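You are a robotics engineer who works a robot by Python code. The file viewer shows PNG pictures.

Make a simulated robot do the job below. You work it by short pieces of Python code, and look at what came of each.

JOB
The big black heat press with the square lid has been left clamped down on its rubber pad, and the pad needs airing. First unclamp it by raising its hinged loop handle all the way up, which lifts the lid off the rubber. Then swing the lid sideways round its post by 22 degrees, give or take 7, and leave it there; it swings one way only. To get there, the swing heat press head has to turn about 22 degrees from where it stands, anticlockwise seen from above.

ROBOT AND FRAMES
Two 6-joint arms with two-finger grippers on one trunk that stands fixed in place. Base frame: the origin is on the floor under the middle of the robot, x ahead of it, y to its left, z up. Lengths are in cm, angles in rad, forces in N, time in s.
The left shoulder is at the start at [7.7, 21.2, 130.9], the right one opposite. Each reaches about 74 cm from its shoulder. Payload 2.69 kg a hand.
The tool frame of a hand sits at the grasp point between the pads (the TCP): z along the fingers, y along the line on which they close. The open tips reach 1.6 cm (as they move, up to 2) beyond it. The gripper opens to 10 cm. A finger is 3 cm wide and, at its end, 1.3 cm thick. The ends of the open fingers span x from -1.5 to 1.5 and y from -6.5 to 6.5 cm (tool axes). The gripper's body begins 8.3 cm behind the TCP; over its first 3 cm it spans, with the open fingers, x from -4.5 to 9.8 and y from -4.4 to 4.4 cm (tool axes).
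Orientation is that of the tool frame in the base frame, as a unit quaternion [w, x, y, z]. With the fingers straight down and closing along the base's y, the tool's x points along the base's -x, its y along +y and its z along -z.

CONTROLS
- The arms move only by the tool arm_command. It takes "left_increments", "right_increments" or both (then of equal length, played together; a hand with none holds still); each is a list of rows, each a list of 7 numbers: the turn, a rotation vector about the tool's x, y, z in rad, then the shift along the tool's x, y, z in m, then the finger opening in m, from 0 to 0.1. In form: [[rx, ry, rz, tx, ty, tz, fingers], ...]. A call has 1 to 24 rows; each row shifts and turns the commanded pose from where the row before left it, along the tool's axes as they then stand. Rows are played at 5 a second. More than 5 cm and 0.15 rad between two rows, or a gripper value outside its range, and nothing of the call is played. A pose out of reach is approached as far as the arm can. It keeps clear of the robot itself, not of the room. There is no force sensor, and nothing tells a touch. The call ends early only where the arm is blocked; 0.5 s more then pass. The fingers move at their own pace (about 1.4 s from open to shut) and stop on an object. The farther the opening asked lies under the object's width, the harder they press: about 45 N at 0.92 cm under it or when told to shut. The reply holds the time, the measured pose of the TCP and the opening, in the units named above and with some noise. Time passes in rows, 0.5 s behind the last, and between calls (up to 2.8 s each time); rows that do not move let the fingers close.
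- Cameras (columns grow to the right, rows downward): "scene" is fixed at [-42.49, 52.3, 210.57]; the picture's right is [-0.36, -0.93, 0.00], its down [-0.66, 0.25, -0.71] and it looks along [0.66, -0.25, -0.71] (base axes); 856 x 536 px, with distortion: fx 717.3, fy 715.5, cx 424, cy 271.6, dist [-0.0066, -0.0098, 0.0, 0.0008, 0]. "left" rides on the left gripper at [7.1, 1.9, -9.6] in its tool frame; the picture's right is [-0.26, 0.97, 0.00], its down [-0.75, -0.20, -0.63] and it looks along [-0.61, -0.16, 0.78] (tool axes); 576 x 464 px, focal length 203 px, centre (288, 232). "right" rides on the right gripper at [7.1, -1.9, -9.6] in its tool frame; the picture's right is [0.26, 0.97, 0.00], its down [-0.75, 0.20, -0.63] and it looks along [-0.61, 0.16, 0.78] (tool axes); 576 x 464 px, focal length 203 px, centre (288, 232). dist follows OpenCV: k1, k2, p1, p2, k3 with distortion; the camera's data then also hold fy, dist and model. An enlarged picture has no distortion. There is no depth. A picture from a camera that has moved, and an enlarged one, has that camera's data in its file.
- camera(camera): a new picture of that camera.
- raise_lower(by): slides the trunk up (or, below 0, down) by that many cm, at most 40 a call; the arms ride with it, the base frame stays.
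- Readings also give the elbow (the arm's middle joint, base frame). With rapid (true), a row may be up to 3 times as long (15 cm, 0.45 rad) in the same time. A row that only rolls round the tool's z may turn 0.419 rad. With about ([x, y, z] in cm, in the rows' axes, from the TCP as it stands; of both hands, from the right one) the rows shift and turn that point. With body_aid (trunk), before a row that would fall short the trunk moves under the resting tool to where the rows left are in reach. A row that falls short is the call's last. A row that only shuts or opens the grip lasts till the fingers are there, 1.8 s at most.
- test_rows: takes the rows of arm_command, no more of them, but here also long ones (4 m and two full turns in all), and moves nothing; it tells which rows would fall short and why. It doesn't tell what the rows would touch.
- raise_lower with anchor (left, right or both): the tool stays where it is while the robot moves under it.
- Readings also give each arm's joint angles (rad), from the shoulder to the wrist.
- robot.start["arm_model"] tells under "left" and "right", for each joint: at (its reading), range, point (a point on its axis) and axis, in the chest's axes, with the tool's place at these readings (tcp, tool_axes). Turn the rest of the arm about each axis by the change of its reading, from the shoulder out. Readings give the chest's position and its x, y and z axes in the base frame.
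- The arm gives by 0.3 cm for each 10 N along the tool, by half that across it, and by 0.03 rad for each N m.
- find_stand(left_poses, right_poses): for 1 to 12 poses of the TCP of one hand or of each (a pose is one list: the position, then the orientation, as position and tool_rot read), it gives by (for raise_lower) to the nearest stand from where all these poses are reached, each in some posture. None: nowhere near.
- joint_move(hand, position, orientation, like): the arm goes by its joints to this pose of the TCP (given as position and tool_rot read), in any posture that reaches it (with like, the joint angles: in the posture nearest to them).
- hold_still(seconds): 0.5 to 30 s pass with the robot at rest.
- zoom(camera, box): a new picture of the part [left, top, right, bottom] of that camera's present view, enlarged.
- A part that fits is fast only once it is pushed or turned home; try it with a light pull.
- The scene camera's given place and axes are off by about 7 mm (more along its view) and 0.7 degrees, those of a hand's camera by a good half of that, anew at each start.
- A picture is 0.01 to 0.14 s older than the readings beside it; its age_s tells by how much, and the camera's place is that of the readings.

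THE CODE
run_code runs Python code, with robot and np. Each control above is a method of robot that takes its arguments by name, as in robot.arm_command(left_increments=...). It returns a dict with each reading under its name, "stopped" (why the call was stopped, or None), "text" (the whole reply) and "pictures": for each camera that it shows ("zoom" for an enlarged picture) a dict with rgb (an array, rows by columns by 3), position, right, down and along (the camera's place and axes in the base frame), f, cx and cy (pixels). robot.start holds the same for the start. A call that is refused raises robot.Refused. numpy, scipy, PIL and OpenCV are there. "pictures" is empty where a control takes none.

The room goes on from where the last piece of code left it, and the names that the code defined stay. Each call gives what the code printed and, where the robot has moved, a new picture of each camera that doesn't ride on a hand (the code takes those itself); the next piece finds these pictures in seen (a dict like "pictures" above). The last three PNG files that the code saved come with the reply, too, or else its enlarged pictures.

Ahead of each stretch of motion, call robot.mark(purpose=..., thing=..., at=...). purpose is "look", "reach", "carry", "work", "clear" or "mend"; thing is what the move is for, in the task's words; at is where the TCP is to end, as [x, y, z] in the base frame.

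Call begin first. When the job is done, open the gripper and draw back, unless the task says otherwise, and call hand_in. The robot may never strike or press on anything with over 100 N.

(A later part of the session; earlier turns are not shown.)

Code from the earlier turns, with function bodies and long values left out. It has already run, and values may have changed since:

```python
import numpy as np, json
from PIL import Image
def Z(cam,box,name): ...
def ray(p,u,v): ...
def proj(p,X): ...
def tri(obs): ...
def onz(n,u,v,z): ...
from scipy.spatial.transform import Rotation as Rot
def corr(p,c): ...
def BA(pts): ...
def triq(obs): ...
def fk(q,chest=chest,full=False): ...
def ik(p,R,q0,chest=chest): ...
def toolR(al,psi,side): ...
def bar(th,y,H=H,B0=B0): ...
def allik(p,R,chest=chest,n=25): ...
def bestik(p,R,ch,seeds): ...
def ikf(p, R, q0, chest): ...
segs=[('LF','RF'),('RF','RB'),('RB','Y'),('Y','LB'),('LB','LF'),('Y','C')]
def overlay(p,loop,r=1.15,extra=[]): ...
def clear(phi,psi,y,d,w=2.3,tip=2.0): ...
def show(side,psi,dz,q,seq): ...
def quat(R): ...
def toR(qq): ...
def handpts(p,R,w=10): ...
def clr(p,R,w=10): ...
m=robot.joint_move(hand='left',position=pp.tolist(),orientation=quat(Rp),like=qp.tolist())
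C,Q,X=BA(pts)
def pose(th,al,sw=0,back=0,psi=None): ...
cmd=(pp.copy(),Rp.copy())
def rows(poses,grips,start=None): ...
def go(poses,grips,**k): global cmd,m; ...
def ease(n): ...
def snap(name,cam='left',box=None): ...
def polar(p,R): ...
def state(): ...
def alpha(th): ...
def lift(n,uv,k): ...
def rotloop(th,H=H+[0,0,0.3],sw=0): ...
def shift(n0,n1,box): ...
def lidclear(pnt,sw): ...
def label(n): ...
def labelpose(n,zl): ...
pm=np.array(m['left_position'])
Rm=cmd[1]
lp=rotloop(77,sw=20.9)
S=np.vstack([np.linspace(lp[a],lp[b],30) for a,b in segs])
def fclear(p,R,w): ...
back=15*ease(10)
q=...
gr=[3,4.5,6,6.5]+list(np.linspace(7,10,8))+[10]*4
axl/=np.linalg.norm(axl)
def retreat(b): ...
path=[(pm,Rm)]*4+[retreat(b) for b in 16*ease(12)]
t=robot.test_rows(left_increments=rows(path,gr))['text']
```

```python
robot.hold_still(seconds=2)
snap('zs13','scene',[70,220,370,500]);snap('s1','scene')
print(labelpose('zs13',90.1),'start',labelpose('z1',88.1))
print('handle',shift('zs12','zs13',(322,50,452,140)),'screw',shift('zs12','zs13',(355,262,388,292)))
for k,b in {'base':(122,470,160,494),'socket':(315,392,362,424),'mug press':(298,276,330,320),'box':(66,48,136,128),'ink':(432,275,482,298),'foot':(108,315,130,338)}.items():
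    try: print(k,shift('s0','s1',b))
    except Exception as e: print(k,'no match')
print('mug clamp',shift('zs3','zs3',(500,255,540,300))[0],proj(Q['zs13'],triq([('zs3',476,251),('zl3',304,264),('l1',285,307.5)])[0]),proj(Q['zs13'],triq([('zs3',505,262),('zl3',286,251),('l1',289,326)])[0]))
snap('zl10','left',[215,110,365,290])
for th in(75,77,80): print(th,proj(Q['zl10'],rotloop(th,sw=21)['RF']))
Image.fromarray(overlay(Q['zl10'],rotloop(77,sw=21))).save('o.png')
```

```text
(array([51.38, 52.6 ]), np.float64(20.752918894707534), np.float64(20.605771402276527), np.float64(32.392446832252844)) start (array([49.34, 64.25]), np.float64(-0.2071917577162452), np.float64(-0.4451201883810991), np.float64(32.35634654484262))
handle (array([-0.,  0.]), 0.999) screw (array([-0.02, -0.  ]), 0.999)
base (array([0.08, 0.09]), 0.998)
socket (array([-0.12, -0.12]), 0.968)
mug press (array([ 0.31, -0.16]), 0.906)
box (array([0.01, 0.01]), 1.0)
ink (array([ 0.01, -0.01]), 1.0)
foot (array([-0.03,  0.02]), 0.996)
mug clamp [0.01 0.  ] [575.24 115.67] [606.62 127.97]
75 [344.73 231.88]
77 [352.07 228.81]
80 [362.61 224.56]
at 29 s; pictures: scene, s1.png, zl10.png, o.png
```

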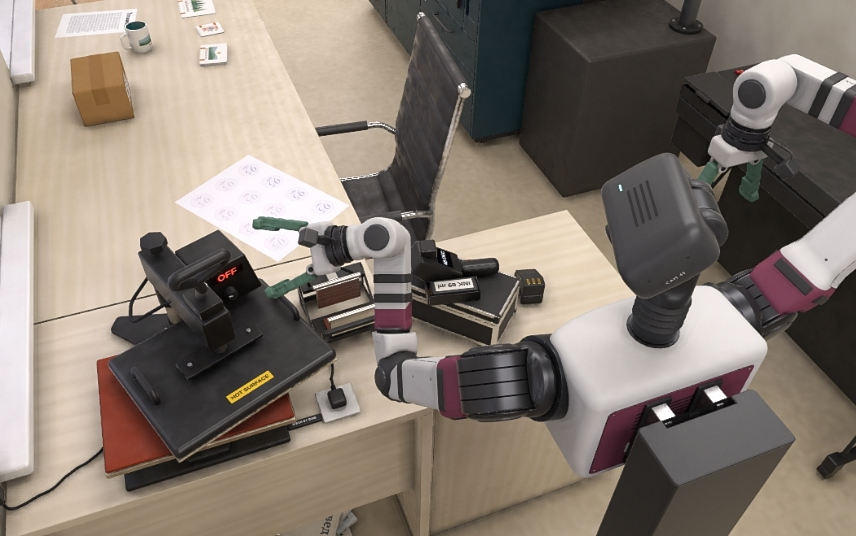

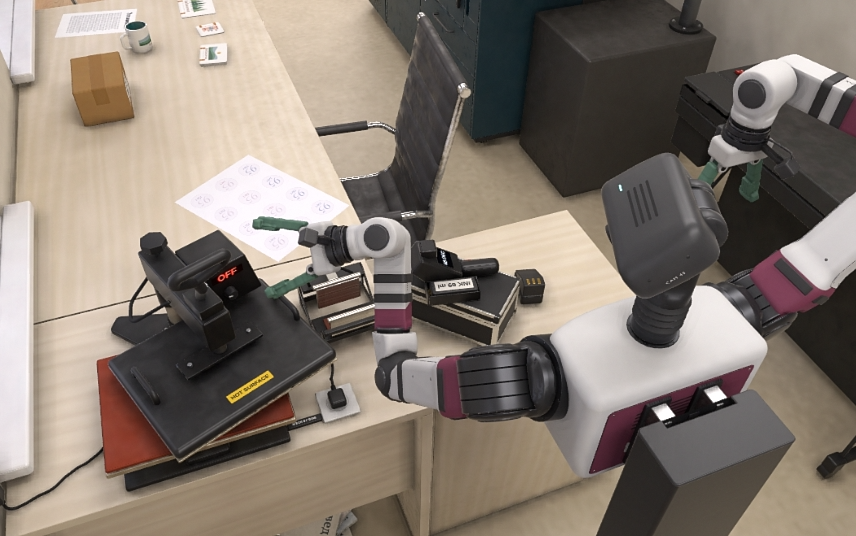

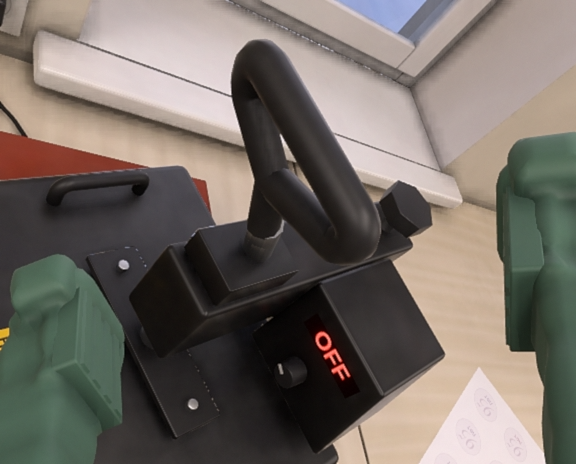

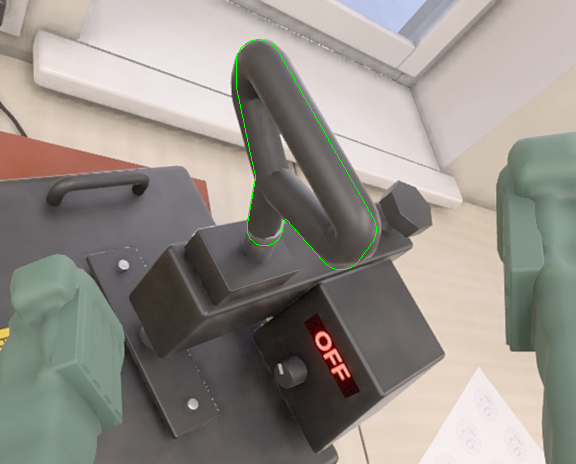

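Request:
hand_in()

```text
Handed in.
```

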